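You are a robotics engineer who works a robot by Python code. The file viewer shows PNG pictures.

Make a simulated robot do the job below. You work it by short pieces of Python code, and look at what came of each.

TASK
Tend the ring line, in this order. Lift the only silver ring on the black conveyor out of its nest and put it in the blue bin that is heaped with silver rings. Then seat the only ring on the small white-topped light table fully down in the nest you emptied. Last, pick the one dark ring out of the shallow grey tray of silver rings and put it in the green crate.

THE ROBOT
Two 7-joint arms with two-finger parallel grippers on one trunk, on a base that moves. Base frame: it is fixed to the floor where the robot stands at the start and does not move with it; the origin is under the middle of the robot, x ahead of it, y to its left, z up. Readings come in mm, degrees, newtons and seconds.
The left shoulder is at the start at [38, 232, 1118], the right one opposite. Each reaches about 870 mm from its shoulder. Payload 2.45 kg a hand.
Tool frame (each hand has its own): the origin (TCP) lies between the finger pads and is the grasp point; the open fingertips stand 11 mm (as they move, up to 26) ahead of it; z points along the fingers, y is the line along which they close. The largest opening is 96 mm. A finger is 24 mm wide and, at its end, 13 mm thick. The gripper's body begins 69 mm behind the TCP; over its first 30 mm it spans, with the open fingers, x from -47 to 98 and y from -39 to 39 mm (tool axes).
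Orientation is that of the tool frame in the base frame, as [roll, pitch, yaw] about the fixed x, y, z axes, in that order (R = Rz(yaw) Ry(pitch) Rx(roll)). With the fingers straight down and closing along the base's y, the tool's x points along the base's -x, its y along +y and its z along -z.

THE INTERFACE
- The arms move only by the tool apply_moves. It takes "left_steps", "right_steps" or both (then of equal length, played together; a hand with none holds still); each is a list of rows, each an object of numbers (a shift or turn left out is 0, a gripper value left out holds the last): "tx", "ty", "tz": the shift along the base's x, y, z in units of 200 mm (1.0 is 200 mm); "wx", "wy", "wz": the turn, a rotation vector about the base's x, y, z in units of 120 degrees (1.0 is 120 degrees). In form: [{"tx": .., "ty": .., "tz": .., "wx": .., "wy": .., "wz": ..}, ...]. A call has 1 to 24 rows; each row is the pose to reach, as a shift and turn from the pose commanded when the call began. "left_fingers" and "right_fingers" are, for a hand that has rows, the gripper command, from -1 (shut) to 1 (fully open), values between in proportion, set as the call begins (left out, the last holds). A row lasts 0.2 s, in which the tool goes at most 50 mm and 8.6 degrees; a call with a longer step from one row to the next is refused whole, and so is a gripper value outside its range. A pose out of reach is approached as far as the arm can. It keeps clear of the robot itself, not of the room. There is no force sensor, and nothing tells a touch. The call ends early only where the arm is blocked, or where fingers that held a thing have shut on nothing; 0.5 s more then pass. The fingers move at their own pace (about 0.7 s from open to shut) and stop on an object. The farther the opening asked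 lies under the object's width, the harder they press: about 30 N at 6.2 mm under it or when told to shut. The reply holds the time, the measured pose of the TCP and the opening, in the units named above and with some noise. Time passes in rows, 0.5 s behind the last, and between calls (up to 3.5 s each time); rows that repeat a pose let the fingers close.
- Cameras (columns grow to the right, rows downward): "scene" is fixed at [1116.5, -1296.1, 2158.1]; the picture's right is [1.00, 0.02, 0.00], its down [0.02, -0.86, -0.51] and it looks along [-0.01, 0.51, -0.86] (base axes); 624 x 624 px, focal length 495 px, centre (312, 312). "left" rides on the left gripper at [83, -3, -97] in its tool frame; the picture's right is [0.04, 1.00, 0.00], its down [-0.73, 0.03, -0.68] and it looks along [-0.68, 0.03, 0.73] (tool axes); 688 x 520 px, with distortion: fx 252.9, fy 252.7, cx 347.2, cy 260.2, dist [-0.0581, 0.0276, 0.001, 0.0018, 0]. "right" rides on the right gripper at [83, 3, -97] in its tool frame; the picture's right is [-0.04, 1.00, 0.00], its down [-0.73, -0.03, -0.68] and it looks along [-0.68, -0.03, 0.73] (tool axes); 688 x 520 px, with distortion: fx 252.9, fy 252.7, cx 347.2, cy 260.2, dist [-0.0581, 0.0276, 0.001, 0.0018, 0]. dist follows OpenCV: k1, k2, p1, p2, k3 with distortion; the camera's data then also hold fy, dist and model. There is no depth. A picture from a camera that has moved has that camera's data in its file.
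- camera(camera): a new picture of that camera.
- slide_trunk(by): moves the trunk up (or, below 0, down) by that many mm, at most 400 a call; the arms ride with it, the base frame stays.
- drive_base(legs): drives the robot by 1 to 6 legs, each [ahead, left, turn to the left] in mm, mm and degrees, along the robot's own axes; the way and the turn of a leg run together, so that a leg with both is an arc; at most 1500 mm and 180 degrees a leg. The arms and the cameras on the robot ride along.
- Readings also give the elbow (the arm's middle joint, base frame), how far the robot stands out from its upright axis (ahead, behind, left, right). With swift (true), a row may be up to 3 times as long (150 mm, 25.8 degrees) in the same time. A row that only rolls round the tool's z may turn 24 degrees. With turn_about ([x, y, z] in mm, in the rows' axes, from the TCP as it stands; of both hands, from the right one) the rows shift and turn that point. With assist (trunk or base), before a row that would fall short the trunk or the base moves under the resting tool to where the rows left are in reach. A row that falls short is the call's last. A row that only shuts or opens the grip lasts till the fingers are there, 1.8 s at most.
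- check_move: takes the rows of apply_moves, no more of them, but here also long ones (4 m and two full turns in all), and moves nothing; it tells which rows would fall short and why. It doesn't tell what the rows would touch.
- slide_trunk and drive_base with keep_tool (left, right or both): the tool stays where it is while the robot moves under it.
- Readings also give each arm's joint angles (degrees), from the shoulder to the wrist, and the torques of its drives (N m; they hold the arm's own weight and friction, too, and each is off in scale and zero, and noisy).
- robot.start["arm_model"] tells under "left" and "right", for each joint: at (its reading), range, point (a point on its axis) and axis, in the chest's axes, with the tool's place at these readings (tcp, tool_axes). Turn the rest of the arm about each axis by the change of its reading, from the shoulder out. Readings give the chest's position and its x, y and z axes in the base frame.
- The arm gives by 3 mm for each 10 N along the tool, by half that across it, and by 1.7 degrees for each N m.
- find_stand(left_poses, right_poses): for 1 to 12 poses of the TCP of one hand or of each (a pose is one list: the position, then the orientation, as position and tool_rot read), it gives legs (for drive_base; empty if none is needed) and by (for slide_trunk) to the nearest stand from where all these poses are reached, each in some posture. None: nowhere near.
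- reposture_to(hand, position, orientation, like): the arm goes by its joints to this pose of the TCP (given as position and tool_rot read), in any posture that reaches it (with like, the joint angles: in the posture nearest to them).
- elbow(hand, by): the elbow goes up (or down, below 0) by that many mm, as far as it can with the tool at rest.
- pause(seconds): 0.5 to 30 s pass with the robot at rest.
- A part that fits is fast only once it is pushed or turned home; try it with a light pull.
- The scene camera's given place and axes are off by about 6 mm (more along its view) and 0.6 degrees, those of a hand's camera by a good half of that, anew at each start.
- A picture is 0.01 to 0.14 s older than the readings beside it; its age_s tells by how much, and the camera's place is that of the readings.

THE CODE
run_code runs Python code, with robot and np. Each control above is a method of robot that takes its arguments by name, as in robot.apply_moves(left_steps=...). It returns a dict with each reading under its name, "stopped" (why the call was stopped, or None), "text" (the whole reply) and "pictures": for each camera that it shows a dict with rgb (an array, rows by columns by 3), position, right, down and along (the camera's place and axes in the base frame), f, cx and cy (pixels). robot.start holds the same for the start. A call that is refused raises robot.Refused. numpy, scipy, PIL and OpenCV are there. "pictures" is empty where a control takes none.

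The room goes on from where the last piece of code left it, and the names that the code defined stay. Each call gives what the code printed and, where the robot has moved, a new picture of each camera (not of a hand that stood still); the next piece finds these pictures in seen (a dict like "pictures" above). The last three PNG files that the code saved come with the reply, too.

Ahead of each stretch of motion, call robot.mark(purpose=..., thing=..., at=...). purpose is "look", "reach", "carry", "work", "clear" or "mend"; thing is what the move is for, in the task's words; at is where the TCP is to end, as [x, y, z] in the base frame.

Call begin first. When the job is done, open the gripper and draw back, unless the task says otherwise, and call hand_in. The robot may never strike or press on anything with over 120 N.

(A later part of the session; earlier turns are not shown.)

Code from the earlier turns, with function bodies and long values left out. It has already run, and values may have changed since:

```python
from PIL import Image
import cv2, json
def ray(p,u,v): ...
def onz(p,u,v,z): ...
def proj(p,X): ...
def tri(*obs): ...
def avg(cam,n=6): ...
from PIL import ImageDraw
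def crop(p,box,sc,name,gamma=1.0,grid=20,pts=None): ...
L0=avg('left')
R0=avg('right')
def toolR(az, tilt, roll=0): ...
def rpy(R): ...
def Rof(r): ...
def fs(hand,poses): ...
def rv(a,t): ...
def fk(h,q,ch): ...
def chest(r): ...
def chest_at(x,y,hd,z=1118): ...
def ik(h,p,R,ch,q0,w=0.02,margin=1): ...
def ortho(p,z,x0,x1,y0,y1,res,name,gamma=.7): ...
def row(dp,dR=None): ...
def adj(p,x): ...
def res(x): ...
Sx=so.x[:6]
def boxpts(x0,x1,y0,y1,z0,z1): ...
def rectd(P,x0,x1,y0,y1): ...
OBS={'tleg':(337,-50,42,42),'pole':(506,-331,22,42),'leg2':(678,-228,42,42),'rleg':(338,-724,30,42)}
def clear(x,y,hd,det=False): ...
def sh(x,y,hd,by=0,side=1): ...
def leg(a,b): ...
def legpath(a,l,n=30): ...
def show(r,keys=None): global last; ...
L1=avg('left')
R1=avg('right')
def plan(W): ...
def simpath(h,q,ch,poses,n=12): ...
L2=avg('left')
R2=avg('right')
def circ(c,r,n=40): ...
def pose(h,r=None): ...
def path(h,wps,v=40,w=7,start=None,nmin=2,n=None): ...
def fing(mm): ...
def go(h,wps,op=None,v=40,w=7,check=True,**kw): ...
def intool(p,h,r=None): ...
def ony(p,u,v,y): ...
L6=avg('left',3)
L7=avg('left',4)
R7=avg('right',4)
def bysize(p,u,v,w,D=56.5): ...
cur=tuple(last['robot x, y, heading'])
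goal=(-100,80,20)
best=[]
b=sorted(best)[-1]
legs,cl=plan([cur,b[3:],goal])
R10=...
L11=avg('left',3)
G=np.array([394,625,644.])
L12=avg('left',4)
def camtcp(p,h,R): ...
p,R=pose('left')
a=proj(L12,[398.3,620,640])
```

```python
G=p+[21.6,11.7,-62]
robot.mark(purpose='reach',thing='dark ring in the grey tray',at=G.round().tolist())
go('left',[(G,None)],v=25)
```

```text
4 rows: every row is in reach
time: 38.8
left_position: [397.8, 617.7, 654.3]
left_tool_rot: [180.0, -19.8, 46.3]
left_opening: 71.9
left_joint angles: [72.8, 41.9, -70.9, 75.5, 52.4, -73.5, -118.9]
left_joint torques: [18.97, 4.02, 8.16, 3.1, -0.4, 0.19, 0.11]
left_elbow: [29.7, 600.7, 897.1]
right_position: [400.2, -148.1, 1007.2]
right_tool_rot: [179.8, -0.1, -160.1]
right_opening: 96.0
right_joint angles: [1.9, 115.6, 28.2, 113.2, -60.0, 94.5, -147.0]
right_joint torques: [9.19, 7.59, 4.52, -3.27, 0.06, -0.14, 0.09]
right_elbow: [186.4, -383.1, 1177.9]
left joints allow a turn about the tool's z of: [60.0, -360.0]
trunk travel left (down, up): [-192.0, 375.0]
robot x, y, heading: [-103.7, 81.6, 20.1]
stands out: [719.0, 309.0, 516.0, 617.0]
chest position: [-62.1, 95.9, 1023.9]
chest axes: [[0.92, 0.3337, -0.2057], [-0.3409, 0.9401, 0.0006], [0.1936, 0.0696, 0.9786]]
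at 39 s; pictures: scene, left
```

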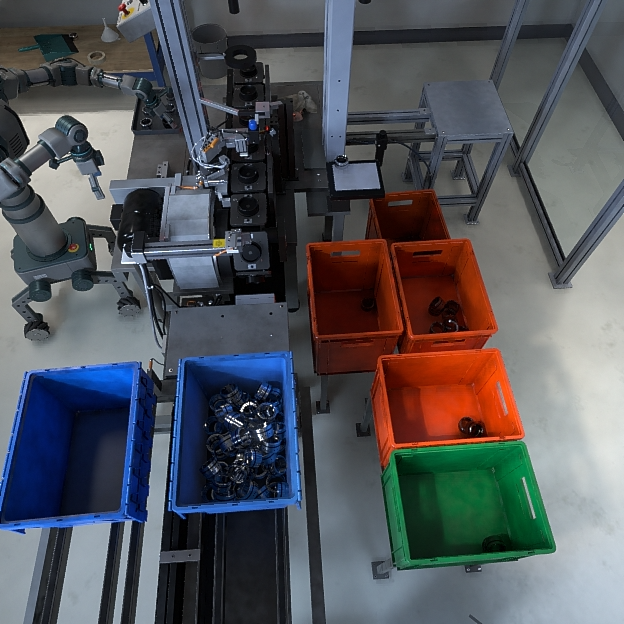

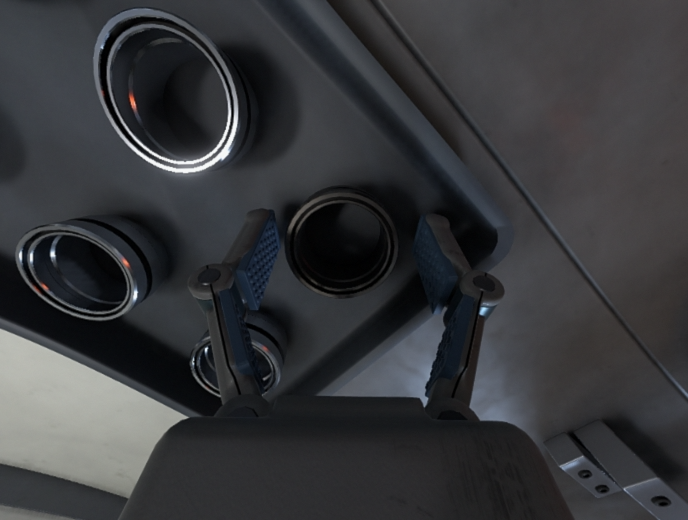

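```python
p,R=pose('left');d=R[:,1]*-1.5
show(robot.apply_moves(left_steps=[row(d),row(d)],left_fingers=-1))
if 50<last['left_opening']<59:
    robot.mark(purpose='carry',thing='dark ring to the green crate',at=[1560,-1020,560])
    p,R=pose('left')
    go('left',[(p+[-8,-8,55],None),([265,555,800],None),([165,490,975],toolR(42,25,180))])
```

```text
time: 39.8
left_position: [395.9, 618.9, 656.5]
left_tool_rot: [180.0, -19.8, 46.3]
left_opening: 54.0
left_joint angles: [72.8, 42.1, -70.8, 75.6, 52.5, -73.5, -119.1]
left_joint torques: [18.52, 3.57, 7.49, 3.2, -0.4, 0.08, -0.02]
left_elbow: [31.9, 600.1, 897.9]
right_position: [400.2, -148.1, 1007.0]
right_tool_rot: [179.9, -0.2, -160.1]
right_opening: 96.0
right_joint angles: [1.8, 115.6, 28.1, 113.2, -60.0, 94.5, -147.0]
right_joint torques: [8.99, 8.24, 4.54, -3.24, 0.04, -0.13, 0.11]
right_elbow: [186.4, -383.1, 1177.9]
left joints allow a turn about the tool's z of: [60.0, -360.0]
trunk travel left (down, up): [-192.0, 375.0]
robot x, y, heading: [-103.6, 81.6, 20.1]
stands out: [718.0, 309.0, 517.0, 617.0]
chest position: [-62.3, 95.8, 1024.0]
chest axes: [[0.92, 0.3337, -0.2055], [-0.3408, 0.9401, 0.0007], [0.1934, 0.0694, 0.9787]]
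12 rows: every row is in reach
time: 42.7
left_position: [165.4, 490.8, 971.7]
left_tool_rot: [-179.8, -24.9, 42.0]
left_opening: 54.0
left_joint angles: [106.7, 67.9, -63.2, 139.2, 89.6, -110.3, -90.7]
left_joint torques: [10.84, -0.45, 7.03, -2.59, -0.65, -0.03, 0.02]
left_elbow: [-89.2, 661.4, 1049.1]
right_position: [400.4, -147.8, 1007.4]
right_tool_rot: [179.9, -0.2, -160.1]
right_opening: 96.0
right_joint angles: [1.5, 115.8, 28.1, 113.1, -60.1, 94.2, -147.0]
right_joint torques: [8.76, 7.46, 4.26, -3.07, -0.03, -0.16, 0.1]
right_elbow: [183.1, -380.6, 1176.9]
left joints allow a turn about the tool's z of: [80.0, -260.0]
trunk travel left (down, up): [-192.0, 375.0]
robot x, y, heading: [-103.7, 81.6, 20.1]
stands out: [452.0, 309.0, 609.0, 616.0]
chest position: [-62.1, 95.6, 1026.1]
chest axes: [[0.9204, 0.3338, -0.2033], [-0.3409, 0.9401, 0.0004], [0.1913, 0.069, 0.9791]]
at 43 s; pictures: scene, left
```

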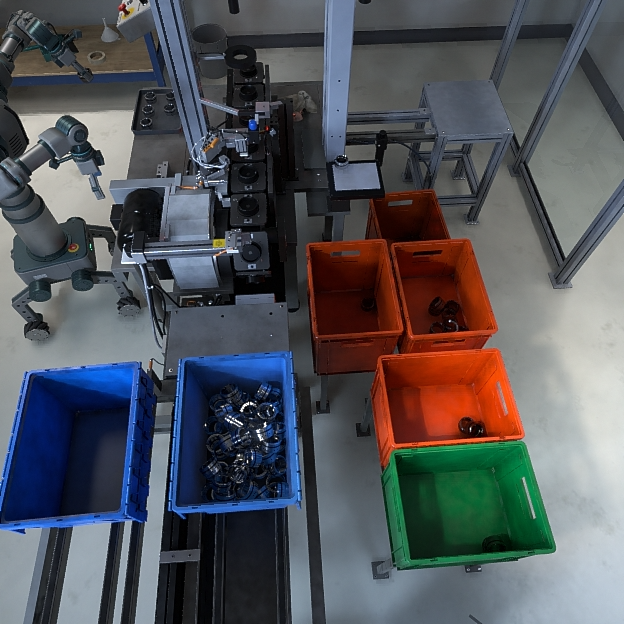

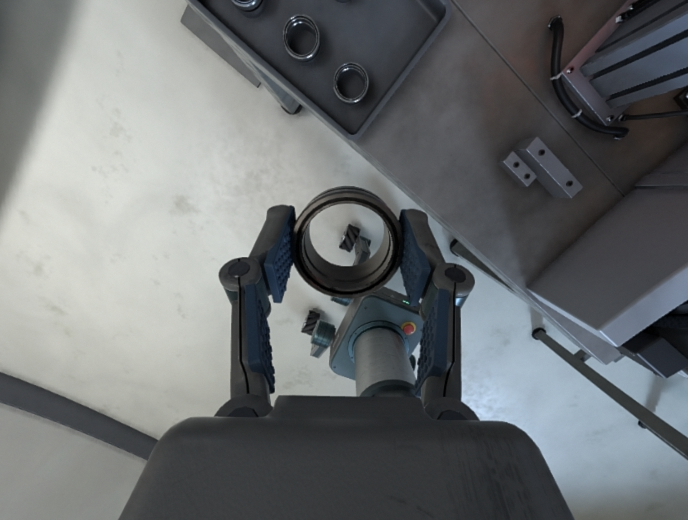

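```python
OBS['rleg2']=(425,-1665,30,42)
def clear(x,y,hd,det=False):
    c,s=np.cos(np.radians(hd)),np.sin(np.radians(hd));out={}
    for n,(ox,oy,r,rf) in OBS.items():
        P=np.abs([c*(ox-x)+s*(oy-y),-s*(ox-x)+c*(oy-y)])
        out[n]=min(rectd(P,167,275,160,217)-rf,rectd(P,0,135,0,90)-25-r,rectd(P,45,137,100,192)-r,rectd(P,90,255,135,168)-r,rectd(P,185,255,100,165)-r)
    a=np.radians(5.7);Q=[np.cos(a)*(x-312)+np.sin(a)*(y+198),-np.sin(a)*(x-312)+np.cos(a)*(y+198)]
    out['table']=rectd(Q,0,900,0,1130)-84
    out['rail']=rectd(Q,-70,900,-1480,-500)-350
    return {k:round(float(v)) for k,v in out.items()} if det else min(out.values())
cur=tuple(last['robot x, y, heading'])
W=[cur,(-190,-650,-20),(-60,-1750,-40),(200,-2080,-42),(620,-2170,-45)]
legs,cl=plan(W);print(legs,cl)
if min(map(min,cl))>45:
    robot.mark(purpose='reach',thing='ring on the light table',at=[1190,191,840])
    show(robot.drive_base(legs=legs))
```

```text
[[-88.73845868676545, -746.6705429586181, -40.1], [665.9592028315799, -892.1504599988092, -20.0], [412.74492498797605, -78.4827984132204, -2.0], [366.65102931125216, 223.85079834371518, -3.0]] [[68, 76, 116, 137, 108, 104, 143, 130, 115, 116, 135], [135, 105, 89, 78, 70, 66, 66, 70, 77, 89, 105], [105, 86, 70, 57, 50, 46, 47, 53, 63, 77, 95], [95, 86, 82, 82, 86, 86, 79, 89, 111, 142, 163]]
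time: 57.0
left_position: [1094.2, -2256.4, 972.6]
left_tool_rot: [180.0, -24.9, -23.2]
left_opening: 54.0
left_joint angles: [106.6, 68.0, -63.1, 139.4, 89.6, -110.2, -90.4]
left_joint torques: [10.73, -0.75, 7.12, -2.43, -0.67, -0.09, 0.01]
left_elbow: [1146.5, -1954.5, 1048.6]
right_position: [613.5, -2736.9, 1006.0]
right_tool_rot: [179.8, -0.1, 134.5]
right_opening: 96.0
right_joint angles: [1.4, 115.7, 28.1, 113.1, -60.1, 94.2, -147.0]
right_joint torques: [9.48, 7.95, 4.46, -3.28, 0.02, -0.13, 0.1]
right_elbow: [307.3, -2640.4, 1179.5]
trunk travel left (down, up): [-193.0, 374.0]
robot x, y, heading: [610.6, -2182.9, -45.5]
stands out: [451.0, 299.0, 610.0, 616.0]
chest position: [641.0, -2212.8, 1024.0]
chest axes: [[0.6874, -0.6973, -0.2028], [0.7122, 0.702, 0.0002], [0.1423, -0.1446, 0.9792]]
at 57 s; pictures: scene, right, left
```

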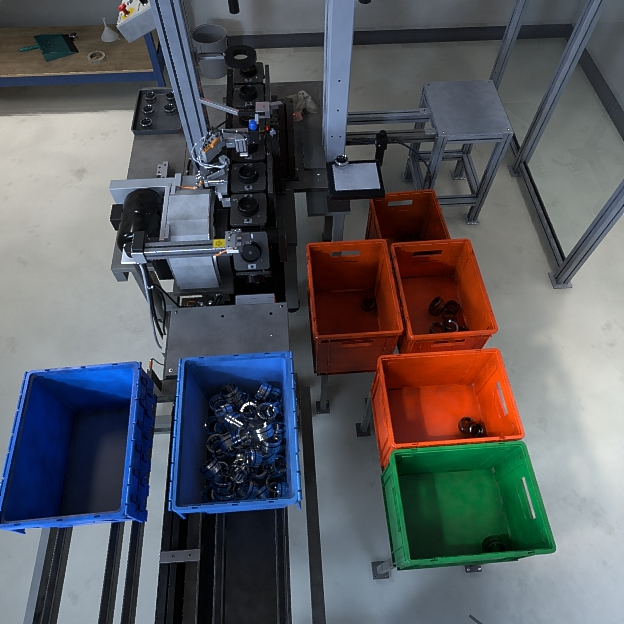

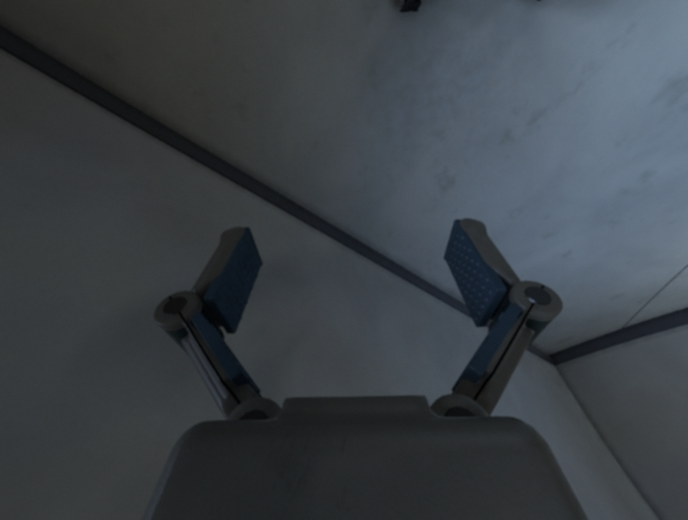

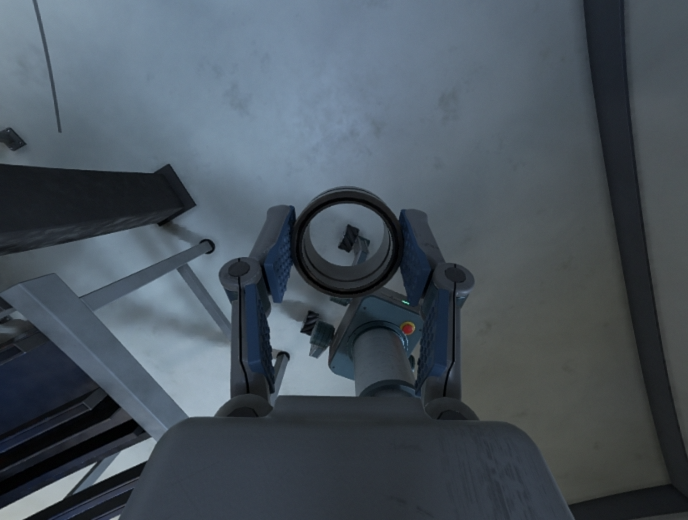

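```python
L13=avg('left',3);R13=avg('right',3)
print([onz(L13,u,v,0).round() for u,v in((168,164),(196,204),(160,226),(208,246),(60,132),(41,0),(12,138))],[onz(R13,u,v,0).round() for u,v in((622,327),(687,265),(553,355),(687,310))])
for z in(600,700,800):print([onz(R2,u,v,z).round() for u,v in((272,378),(291,388),(313,382),(295,372))])
crop(L13,(0,0,240,300),4,'a.png',.6,20)
for h in('left','right'):
    for az,t in((180,45),(160,50),(150,55),(160,60),(160,70)):
        print(h,az,t,fs(h,[([1188,191,835],toolR(az,t,180)),([844,65,900],toolR(az,t,180))]).replace('\n',' '))
```

```text
[array([ 1451., -1618.,     0.]), array([ 1266., -1642.,     0.]), array([ 1243., -1441.,     0.]), array([ 1084., -1596.,     0.]), array([ 1701., -1293.,     0.]), array([ 2014., -1533.,     0.]), array([ 1738., -1118.,     0.])] [array([ 3384., -2480.,     0.]), array([ 2800., -2067.,     0.]), array([ 3496., -3027.,     0.]), array([ 3412., -2128.,     0.])]
[array([ 1480., -1764.,   600.]), array([ 1651., -1743.,   600.]), array([ 1620., -1570.,   600.]), array([ 1460., -1596.,   600.])]
[array([ 1282., -1600.,   700.]), array([ 1425., -1582.,   700.]), array([ 1399., -1438.,   700.]), array([ 1266., -1459.,   700.])]
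[array([ 1085., -1435.,   800.]), array([ 1199., -1421.,   800.]), array([ 1178., -1306.,   800.]), array([ 1072., -1323.,   800.])]
left 180 45 legs: None by: None
left 160 50 legs: None by: None
left 150 55 legs: None by: None
left 160 60 legs: None by: None
left 160 70 legs: None by: None
right 180 45 legs: None by: None
right 160 50 legs: None by: None
right 150 55 legs: None by: None
right 160 60 legs: None by: None
right 160 70 legs: None by: None
at 57 s; pictures: scene, a.png
```

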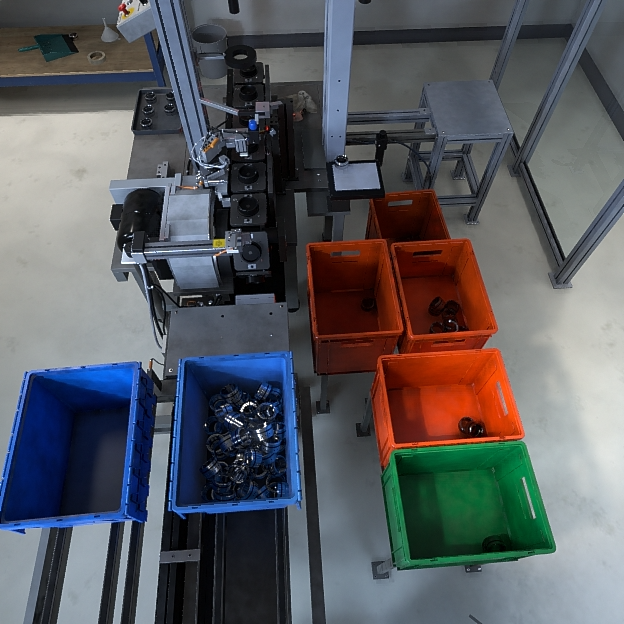

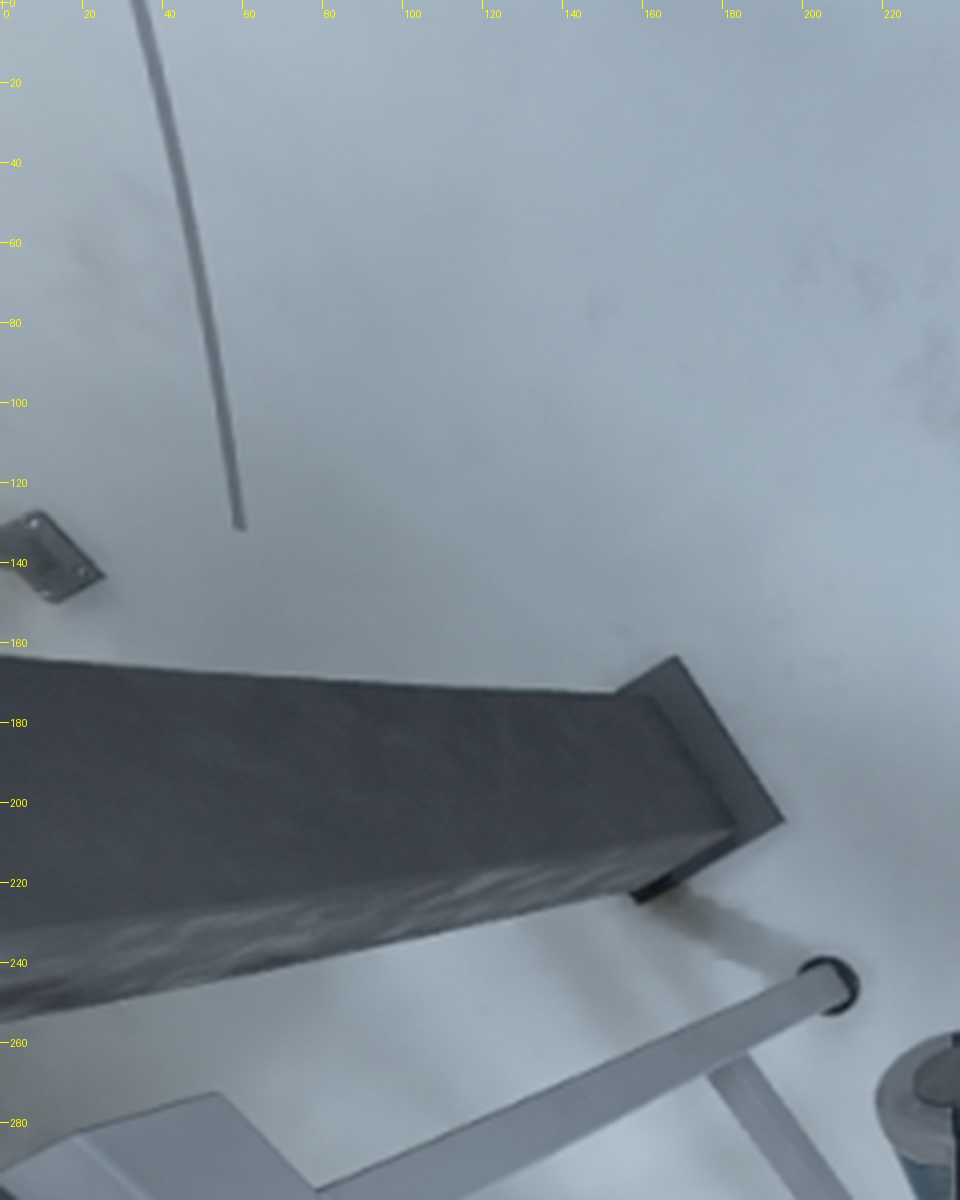

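```python
OBS.update({'pil1':(1266,-1642,15,15),'pil2':(1451,-1618,15,15),'pil3':(1430,-1420,15,15),'rleg3':(1084,-1596,30,42),'gleg':(1735,-1140,40,50),'gleg2':(1705,-860,40,50),'oleg':(1685,-530,40,50),'oleg2':(1650,-125,40,50),'fence':(2381,206,45,70)})
cur=tuple(last['robot x, y, heading'])
W=[cur,(1650,-2060,-60),(2120,-1550,-74),(2110,-1000,-84.3),(2005,-60,-84.3)]
legs,cl=plan(W);print(legs,cl)
if min(map(min,cl))>55:
    robot.mark(purpose='reach',thing='ring on the light table',at=[1190,191,840])
    show(robot.drive_base(legs=legs))
```

```text
[[532.7344294239986, 904.1660169512103, -14.5], [-286.52610664661836, 633.4849069955239, -14.0], [-542.7808087950161, 93.83621700281358, -10.299999999999997], [-945.7808094866348, -11.120270086908008, 0.0]] [[175, 161, 150, 141, 127, 108, 73, 102, 84, 137, 213], [213, 190, 145, 102, 73, 96, 157, 226, 247, 209, 179], [179, 126, 80, 52, 55, 69, 84, 106, 97, 109, 122], [122, 119, 114, 106, 109, 118, 115, 96, 95, 113, 114]]
at 57 s; pictures: none, as the robot has not moved
```

```python
W=[cur,(1650,-2075,-60),(2150,-1570,-76),(2120,-1000,-84.3),(2005,-60,-84.3)]
legs,cl=plan(W);print(legs,cl)
if min(map(min,cl))>55:
    robot.mark(purpose='reach',thing='ring on the light table',at=[1190,191,840])
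    show(robot.drive_base(legs=legs))
```

```text
[[544.7063819544879, 895.0623327032239, -14.5], [-281.8394250447672, 654.894099956749, -16.0], [-567.225543782408, 68.01122032656993, -8.299999999999997], [-946.7740069840712, -21.070825786520274, 0.0]] [[175, 162, 153, 146, 132, 116, 82, 111, 96, 148, 225], [225, 203, 158, 116, 88, 113, 173, 245, 262, 228, 206], [206, 155, 112, 84, 82, 92, 103, 126, 114, 122, 132], [132, 128, 121, 113, 114, 122, 118, 99, 97, 114, 114]]
time: 70.2
left_position: [2493.9, -1909.0, 972.6]
left_tool_rot: [-179.9, -25.0, -52.2]
left_opening: 54.0
left_joint angles: [106.6, 67.9, -63.1, 139.4, 89.6, -110.2, -90.4]
left_joint torques: [10.68, -1.09, 6.49, -2.41, -0.68, -0.06, -0.08]
left_elbow: [2685.0, -1665.4, 1051.8]
right_position: [1841.9, -2094.0, 1006.6]
right_tool_rot: [179.9, -0.1, 105.6]
right_opening: 96.0
right_joint angles: [1.4, 115.7, 28.1, 113.1, -60.1, 94.2, -147.0]
right_joint torques: [9.16, 7.84, 4.51, -3.26, 0.02, -0.13, 0.1]
right_elbow: [1624.6, -1860.8, 1175.9]
trunk travel left (down, up): [-193.0, 374.0]
robot x, y, heading: [2105.5, -1604.0, -74.1]
stands out: [451.0, 304.0, 610.0, 616.0]
chest position: [2119.4, -1648.7, 1026.0]
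chest axes: [[0.2622, -0.9434, -0.203], [0.9635, 0.2678, 0.0002], [0.0542, -0.1957, 0.9792]]
stopped in leg 2: the robot was blocked (the scanner: something stands in an arm's way); the commanded pose is now the measured one
at 70 s; pictures: scene, right, left
```

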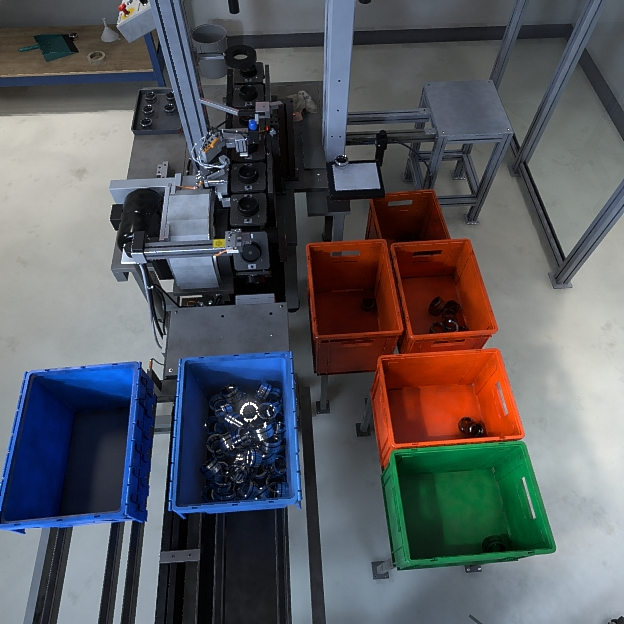

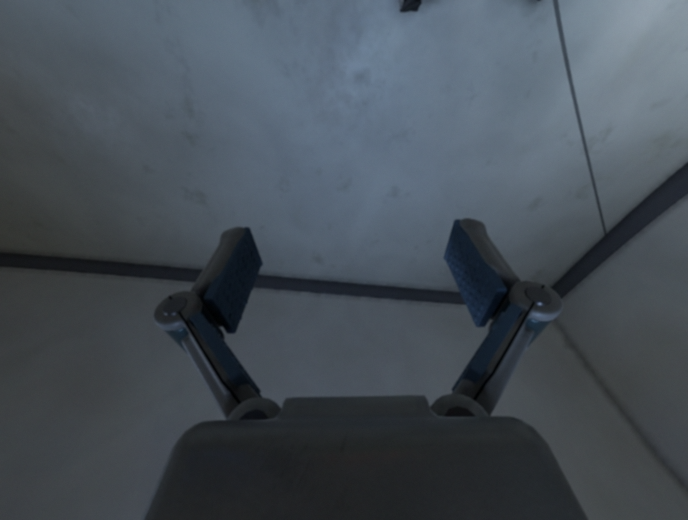

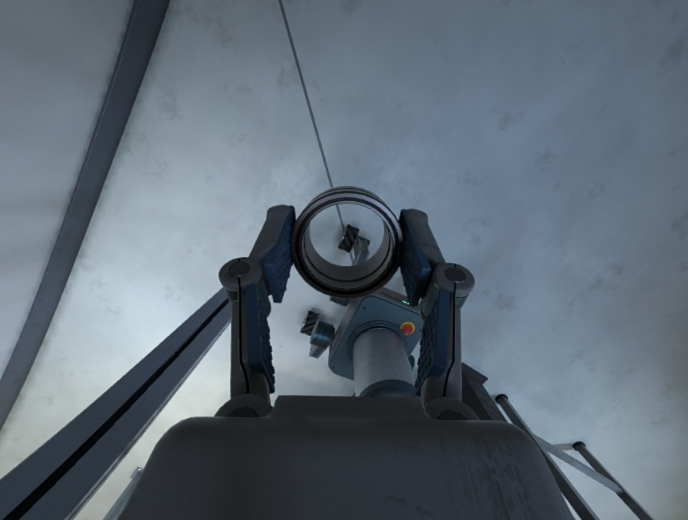

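```python
L14=avg('left',3);R14=avg('right',3)
def vline(*obs):
    A=[];b=[]
    for p,u,v in obs:
        o,d=ray(p,u,v);n=np.array([-d[1],d[0]]);n/=np.linalg.norm(n);A.append(n);b.append(n@o[:2])
    X=np.linalg.lstsq(np.array(A),np.array(b),rcond=None)[0];return X.round(),(np.array(A)@X-b).round()
print(vline((L14,130,405),(L1,70,460),(R7,540,420),(L0,50,448)))
print(vline((L14,0,482),(L1,70,460)),vline((L14,75,519),(L1,70,460)))
print(onz(R7,514,372,0).round(),onz(L14,136,470,0).round(),onz(R0,430,355,0).round())
for n,p in dict(R0=R0,R1=R1,R2=R2,L2=L2,L6=L6).items(): print(n,proj(p,[[2381,206,400],[2560,-1520,400]]).round().tolist())
crop(L14,(0,160,460,520),3,'a.png',.6,20)
```

```text
(array([ 2503., -1572.]), array([ 50., 126., -75., -32.]))
(array([ 2546., -1780.]), array([0., 0.])) (array([ 2519., -1755.]), array([ 0., -0.]))
[ 3445. -1684.     0.] [2421.  246.    0.] [2741.  351.    0.]
R0 [[432.0, 382.0], [226.0, 392.0]]
R1 [[476.0, 378.0], [267.0, 394.0]]
R2 [[611.0, 349.0], [372.0, 397.0]]
L2 [[475.0, 358.0], [261.0, 397.0]]
L6 [[4042.0, -1970.0], [823.0, 412.0]]
at 70 s; pictures: a.png
```

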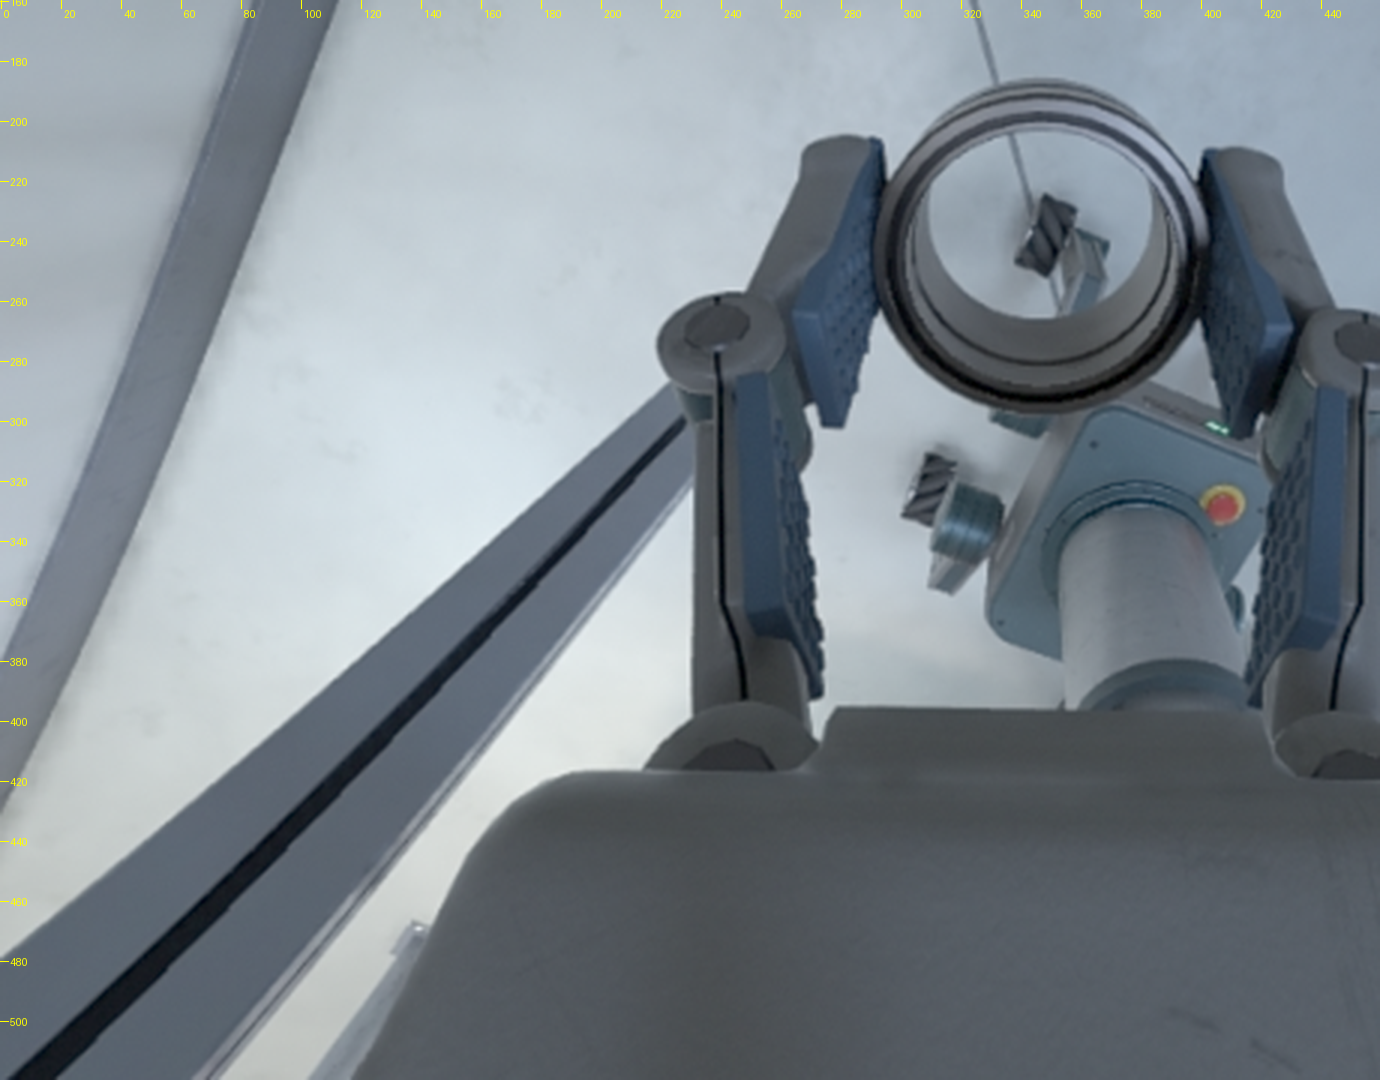

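```python
def pano(p,a0,a1,e0=-35,e1=10,res=.1):
    A,E=np.meshgrid(np.radians(np.arange(a1,a0,-res)),np.radians(np.arange(e1,e0,-res*1.6)))
    D=np.stack([np.cos(E)*np.cos(A),np.cos(E)*np.sin(A),np.sin(E)],-1).reshape(-1,3)
    uv=proj(p,p['position']+D*1000);uv[D@p['along']<.45]=-10
    a=cv2.remap(np.asarray(p['rgb'],np.float32),uv[:,0].reshape(A.shape).astype(np.float32),uv[:,1].reshape(A.shape).astype(np.float32),cv2.INTER_CUBIC)
    im=Image.fromarray((np.clip(a/255,0,1)**.6*255).astype(np.uint8));d=ImageDraw.Draw(im)
    for x in range(a0,a1,5): d.line([(a1-x)/res,0,(a1-x)/res,im.height],fill=(255,255,0) if x%10==0 else (120,120,0));d.text(((a1-x)/res+2,2),str(x),fill='red')
    d.text((2,20),str(p['position'].round()),fill='red');return im
def stack(ims,name):
    c=Image.new('RGB',(max(i.width for i in ims),sum(i.height for i in ims)));y=0
    for i in ims:c.paste(i,(0,y));y+=i.height
    c.save(name)
stack([pano(p,-80,50) for p in(L0,L1,R10,R7)],'a.png')
stack([pano(R2,-80,50),pano(L2,-80,50),pano(L7,-110,20),pano(L14,50,180,-60,-15)],'b.png')
```

```text
at 70 s; pictures: a.png, b.png
```

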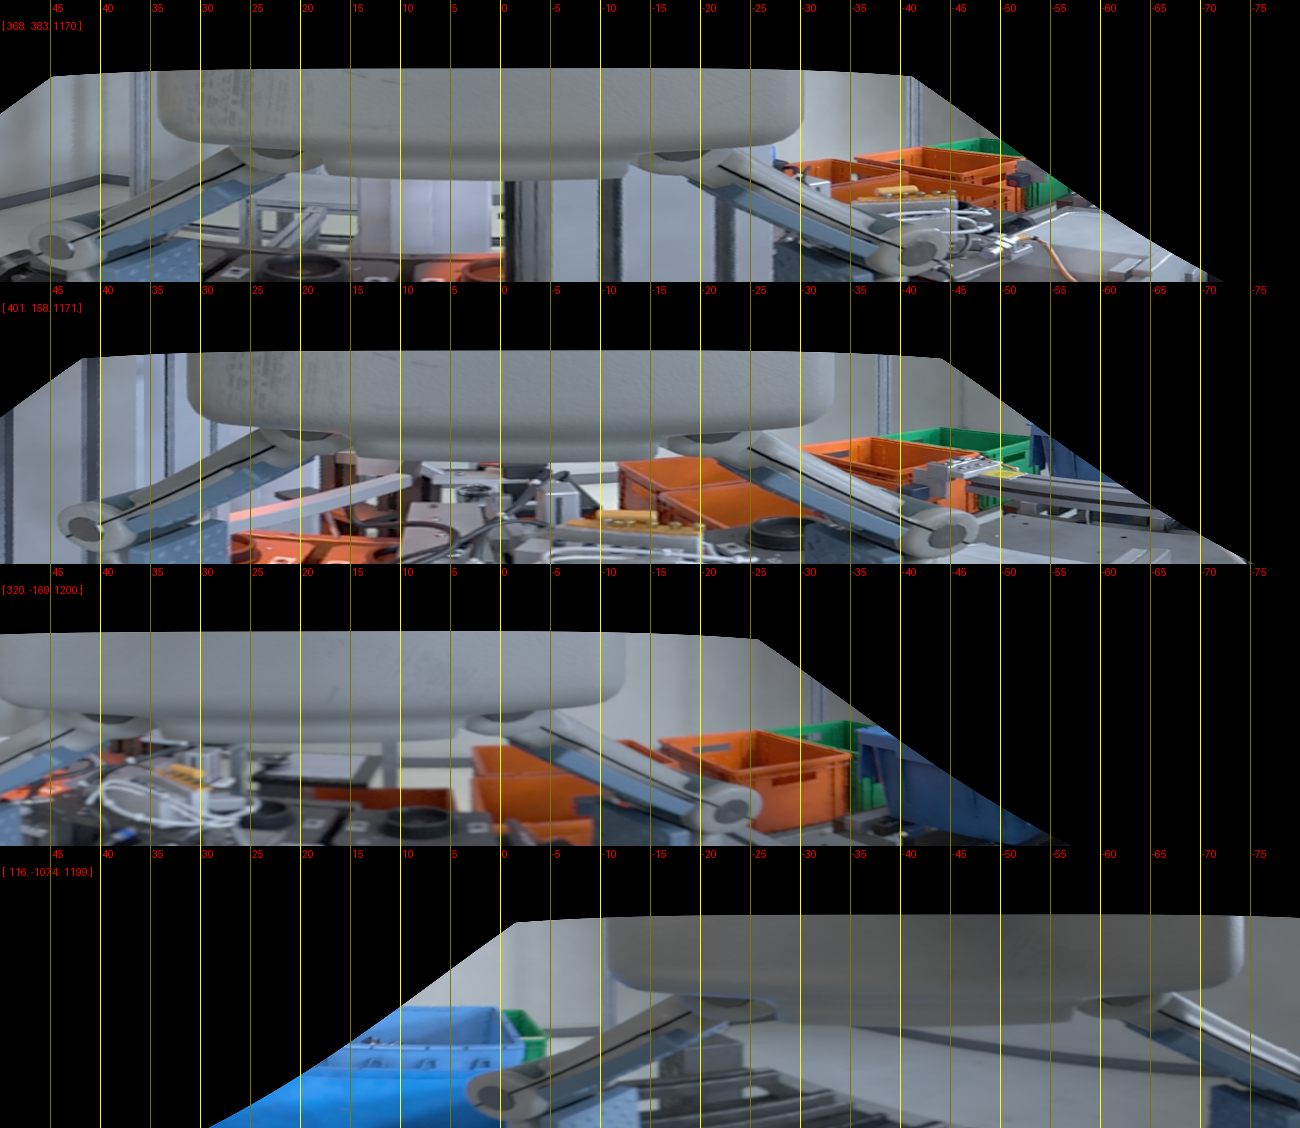

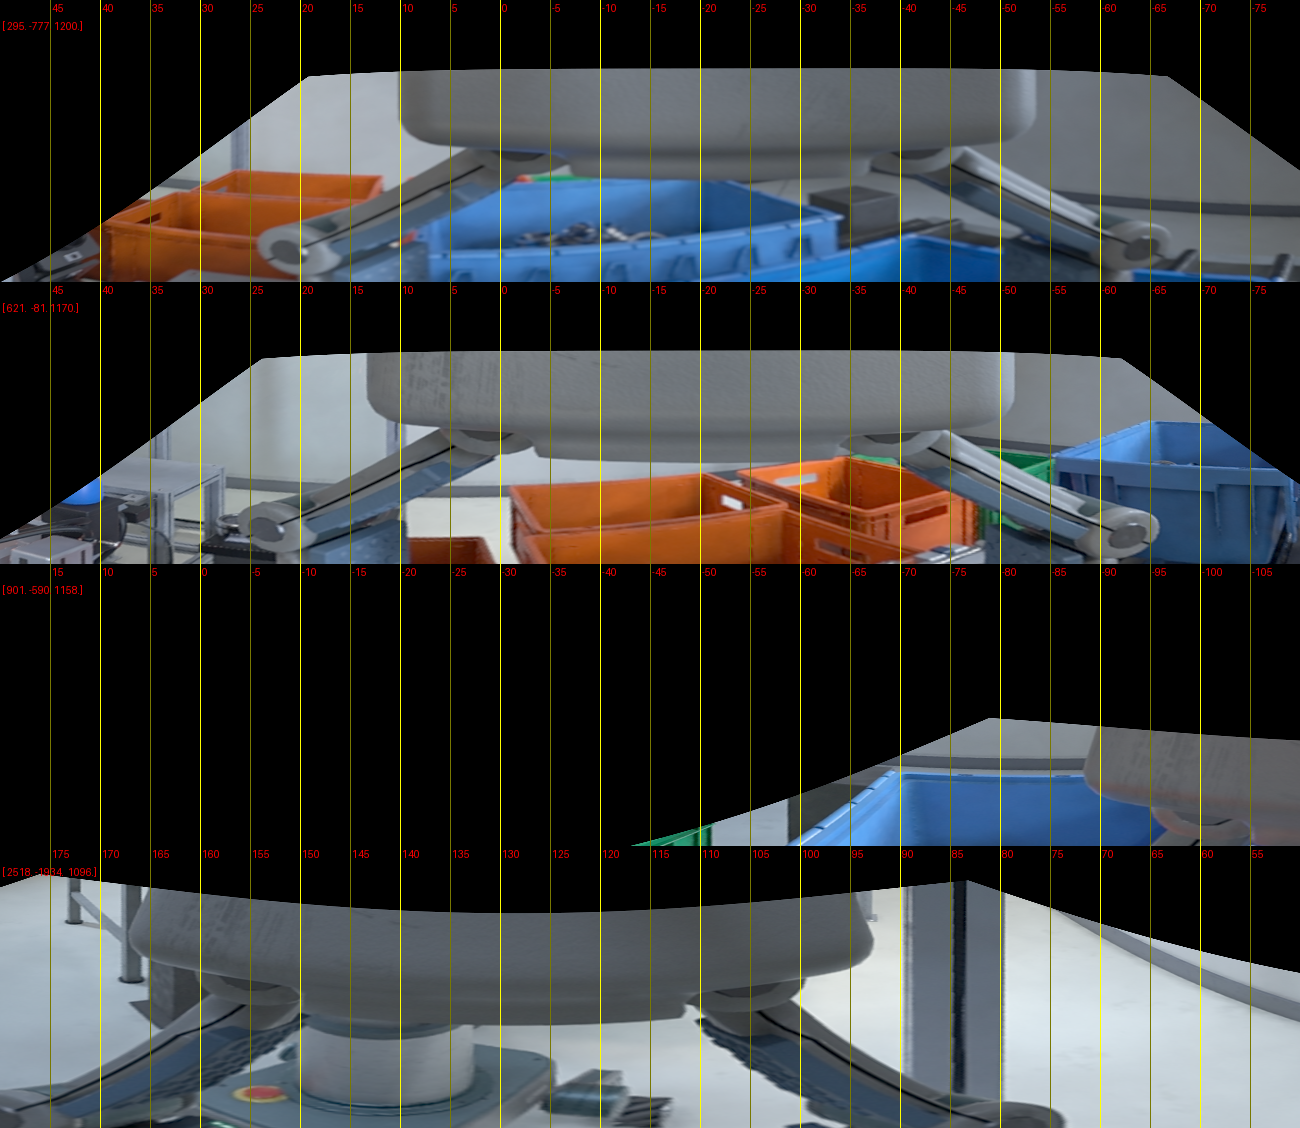

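```python
OBS['gate']=(2554,-1549,45,75)
def r2w(x,y,z,b=None):
    b=b or last['robot x, y, heading'];c,s=np.cos(np.radians(b[2])),np.sin(np.radians(b[2]));return np.array([b[0]+c*x-s*y,b[1]+s*x+c*y,z])
hd=last['robot x, y, heading'][2];G=r2w(620,-60,940)
q=simpath('left',np.array(last['left_joint angles']),chest(last),[(G.round(),toolR(hd-22,28,180))])
robot.mark(purpose='mend',thing='dark ring carried past the gate post',at=G.round().tolist())
go('left',[(G,toolR(hd-22,28,180))])
```

```text
[ 2218. -2217.   940.] [ 104.   10.  -77.   81.   69.  -85. -132.] 0.0 elbow [ 2467. -1924.  1046.] wrist [ 2228. -2121.  1122.] 541
12 rows: every row is in reach
time: 73.1
left_position: [2217.7, -2214.8, 942.9]
left_tool_rot: [-179.8, -28.0, -96.3]
left_opening: 54.0
left_joint angles: [106.4, 10.8, -79.0, 82.9, 71.5, -84.3, -130.1]
left_joint torques: [21.45, 0.82, 9.97, 0.28, -0.53, 0.48, -0.07]
left_elbow: [2472.7, -1922.6, 1058.6]
right_position: [1841.5, -2092.6, 1007.2]
right_tool_rot: [179.9, 0.0, 105.6]
right_opening: 96.0
right_joint angles: [1.6, 115.8, 28.2, 113.4, -60.0, 94.2, -146.7]
right_joint torques: [8.9, 8.15, 4.5, -3.23, 0.04, -0.13, 0.09]
right_elbow: [1624.0, -1860.3, 1176.4]
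left joints allow a turn about the tool's z of: [40.0, -340.0]
trunk travel left (down, up): [-193.0, 374.0]
robot x, y, heading: [2105.5, -1604.0, -74.1]
stands out: [664.0, 303.0, 333.0, 618.0]
chest position: [2118.1, -1650.5, 1023.7]
chest axes: [[0.2626, -0.9431, -0.2037], [0.9635, 0.2677, 0.0026], [0.0521, -0.197, 0.979]]
at 73 s; pictures: scene, left
```

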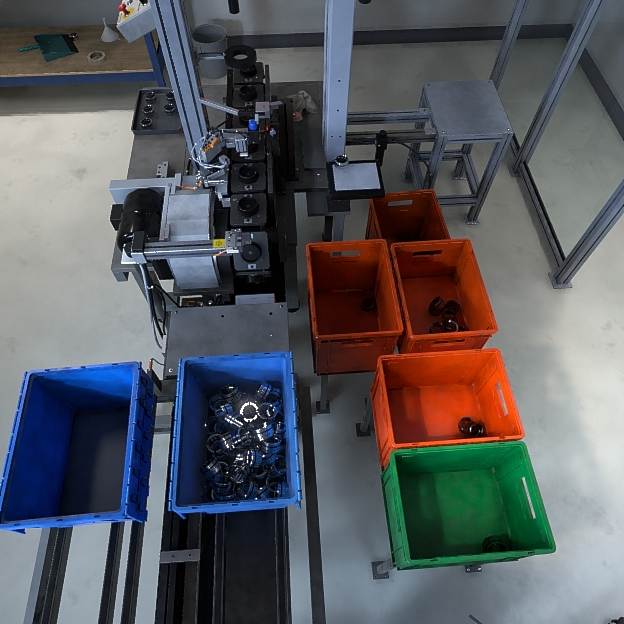

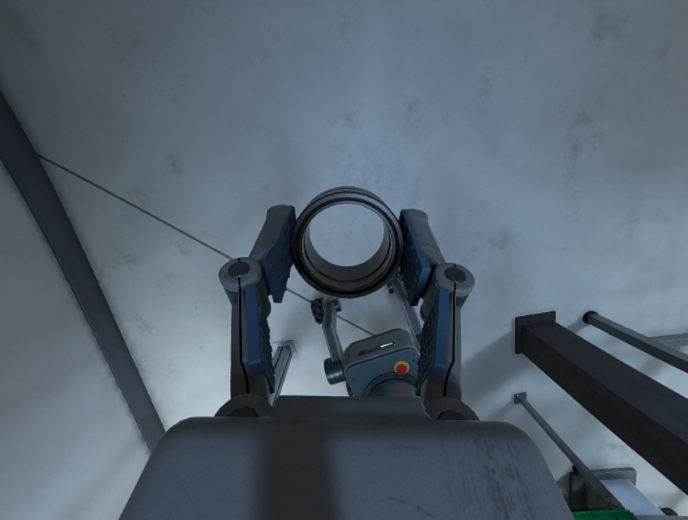

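```python
cur=tuple(last['robot x, y, heading'])
W=[cur,(2100,-1250,-84.3),(1990,-60,-84.3)]
legs,cl=plan(W);print(legs,cl)
if min(map(min,cl))>50:
    robot.mark(purpose='reach',thing='ring on the light table',at=[1190,191,840])
    show(robot.drive_base(legs=legs))
```

```text
[[-349.22125376772647, 61.01093952698483, -10.200000000000003], [-1195.0413007256595, 8.734389499195629, 0.0]] [[174, 160, 149, 115, 84, 61, 51, 56, 66, 76, 87], [87, 92, 89, 88, 78, 79, 93, 86, 76, 89, 113]]
time: 81.2
left_position: [1997.7, -682.7, 941.8]
left_tool_rot: [-179.9, -28.0, -106.0]
left_opening: 54.0
left_joint angles: [106.3, 10.8, -78.9, 82.8, 71.5, -84.3, -130.2]
left_joint torques: [22.61, 0.16, 9.71, 0.75, -0.5, 0.32, 0.04]
left_elbow: [2296.9, -435.0, 1057.7]
right_position: [1647.7, -497.3, 1005.6]
right_tool_rot: [179.9, -0.2, 95.6]
right_opening: 96.0
right_joint angles: [1.6, 115.8, 28.2, 113.4, -60.0, 94.2, -146.8]
right_joint torques: [9.66, 7.48, 4.53, -3.07, 0.1, -0.06, 0.14]
right_elbow: [1473.1, -231.9, 1177.0]
trunk travel left (down, up): [-193.0, 373.0]
robot x, y, heading: [1991.9, -59.9, -84.2]
stands out: [665.0, 307.0, 334.0, 618.0]
chest position: [1994.8, -110.6, 1025.9]
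chest axes: [[0.0972, -0.9741, -0.2043], [0.9951, 0.0988, 0.0024], [0.0178, -0.2036, 0.9789]]
at 81 s; pictures: scene, right, left
```

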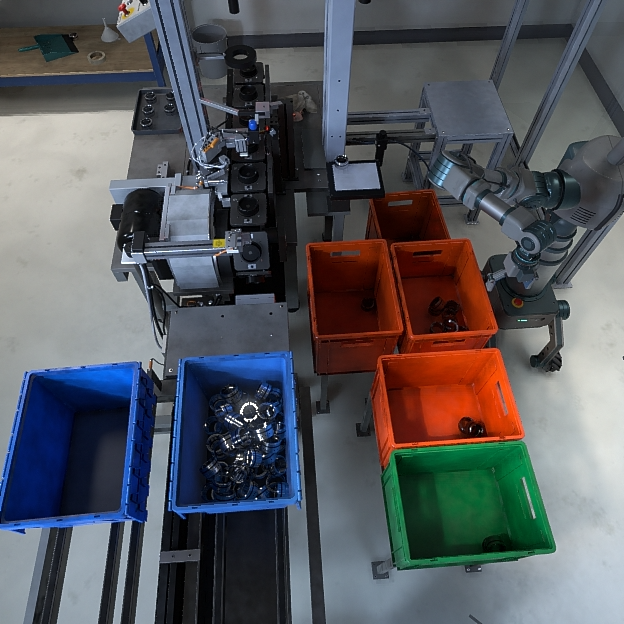

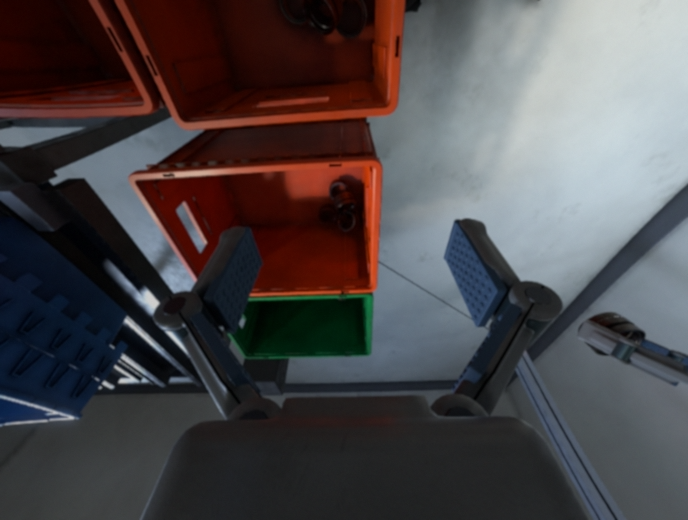

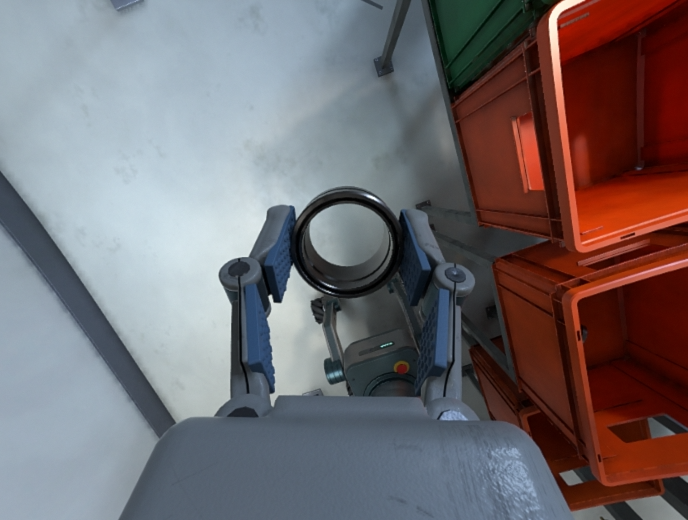

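```python
L15=avg('left',6);R15=avg('right',3);S15=adj(avg('scene',3),Sx)
crop(L15,(360,180,688,520),4,'a.png',.45,10)
crop(L6,(400,0,688,220),4.5,'b.png',.45,10)
for az,t in((180,45),(170,45),(160,50),(150,55),(160,60),(150,65),(160,70)):
    print(az,t,fs('right',[([844,65,900],toolR(az,t,180))]).replace('\n',' '))
crop(S15,(380,100,624,400),4,'c.png',.6,20,pts=proj(S15,[last['right_position'],last['right_elbow'],fk('right',last['right_joint angles'],chest(last))[2][1],fk('right',last['right_joint angles'],chest(last))[2][5],r2w(220,215,50)]))
```

```text
180 45 legs: None by: None
170 45 legs: None by: None
160 50 legs: None by: None
150 55 legs: None by: None
160 60 legs: None by: None
150 65 legs: None by: None
160 70 legs: [[150.0, -150.0, 0.0], [0.0, 0.0, -30.0]] by: 0.0
at 81 s; pictures: scene, a.png, b.png, c.png
```

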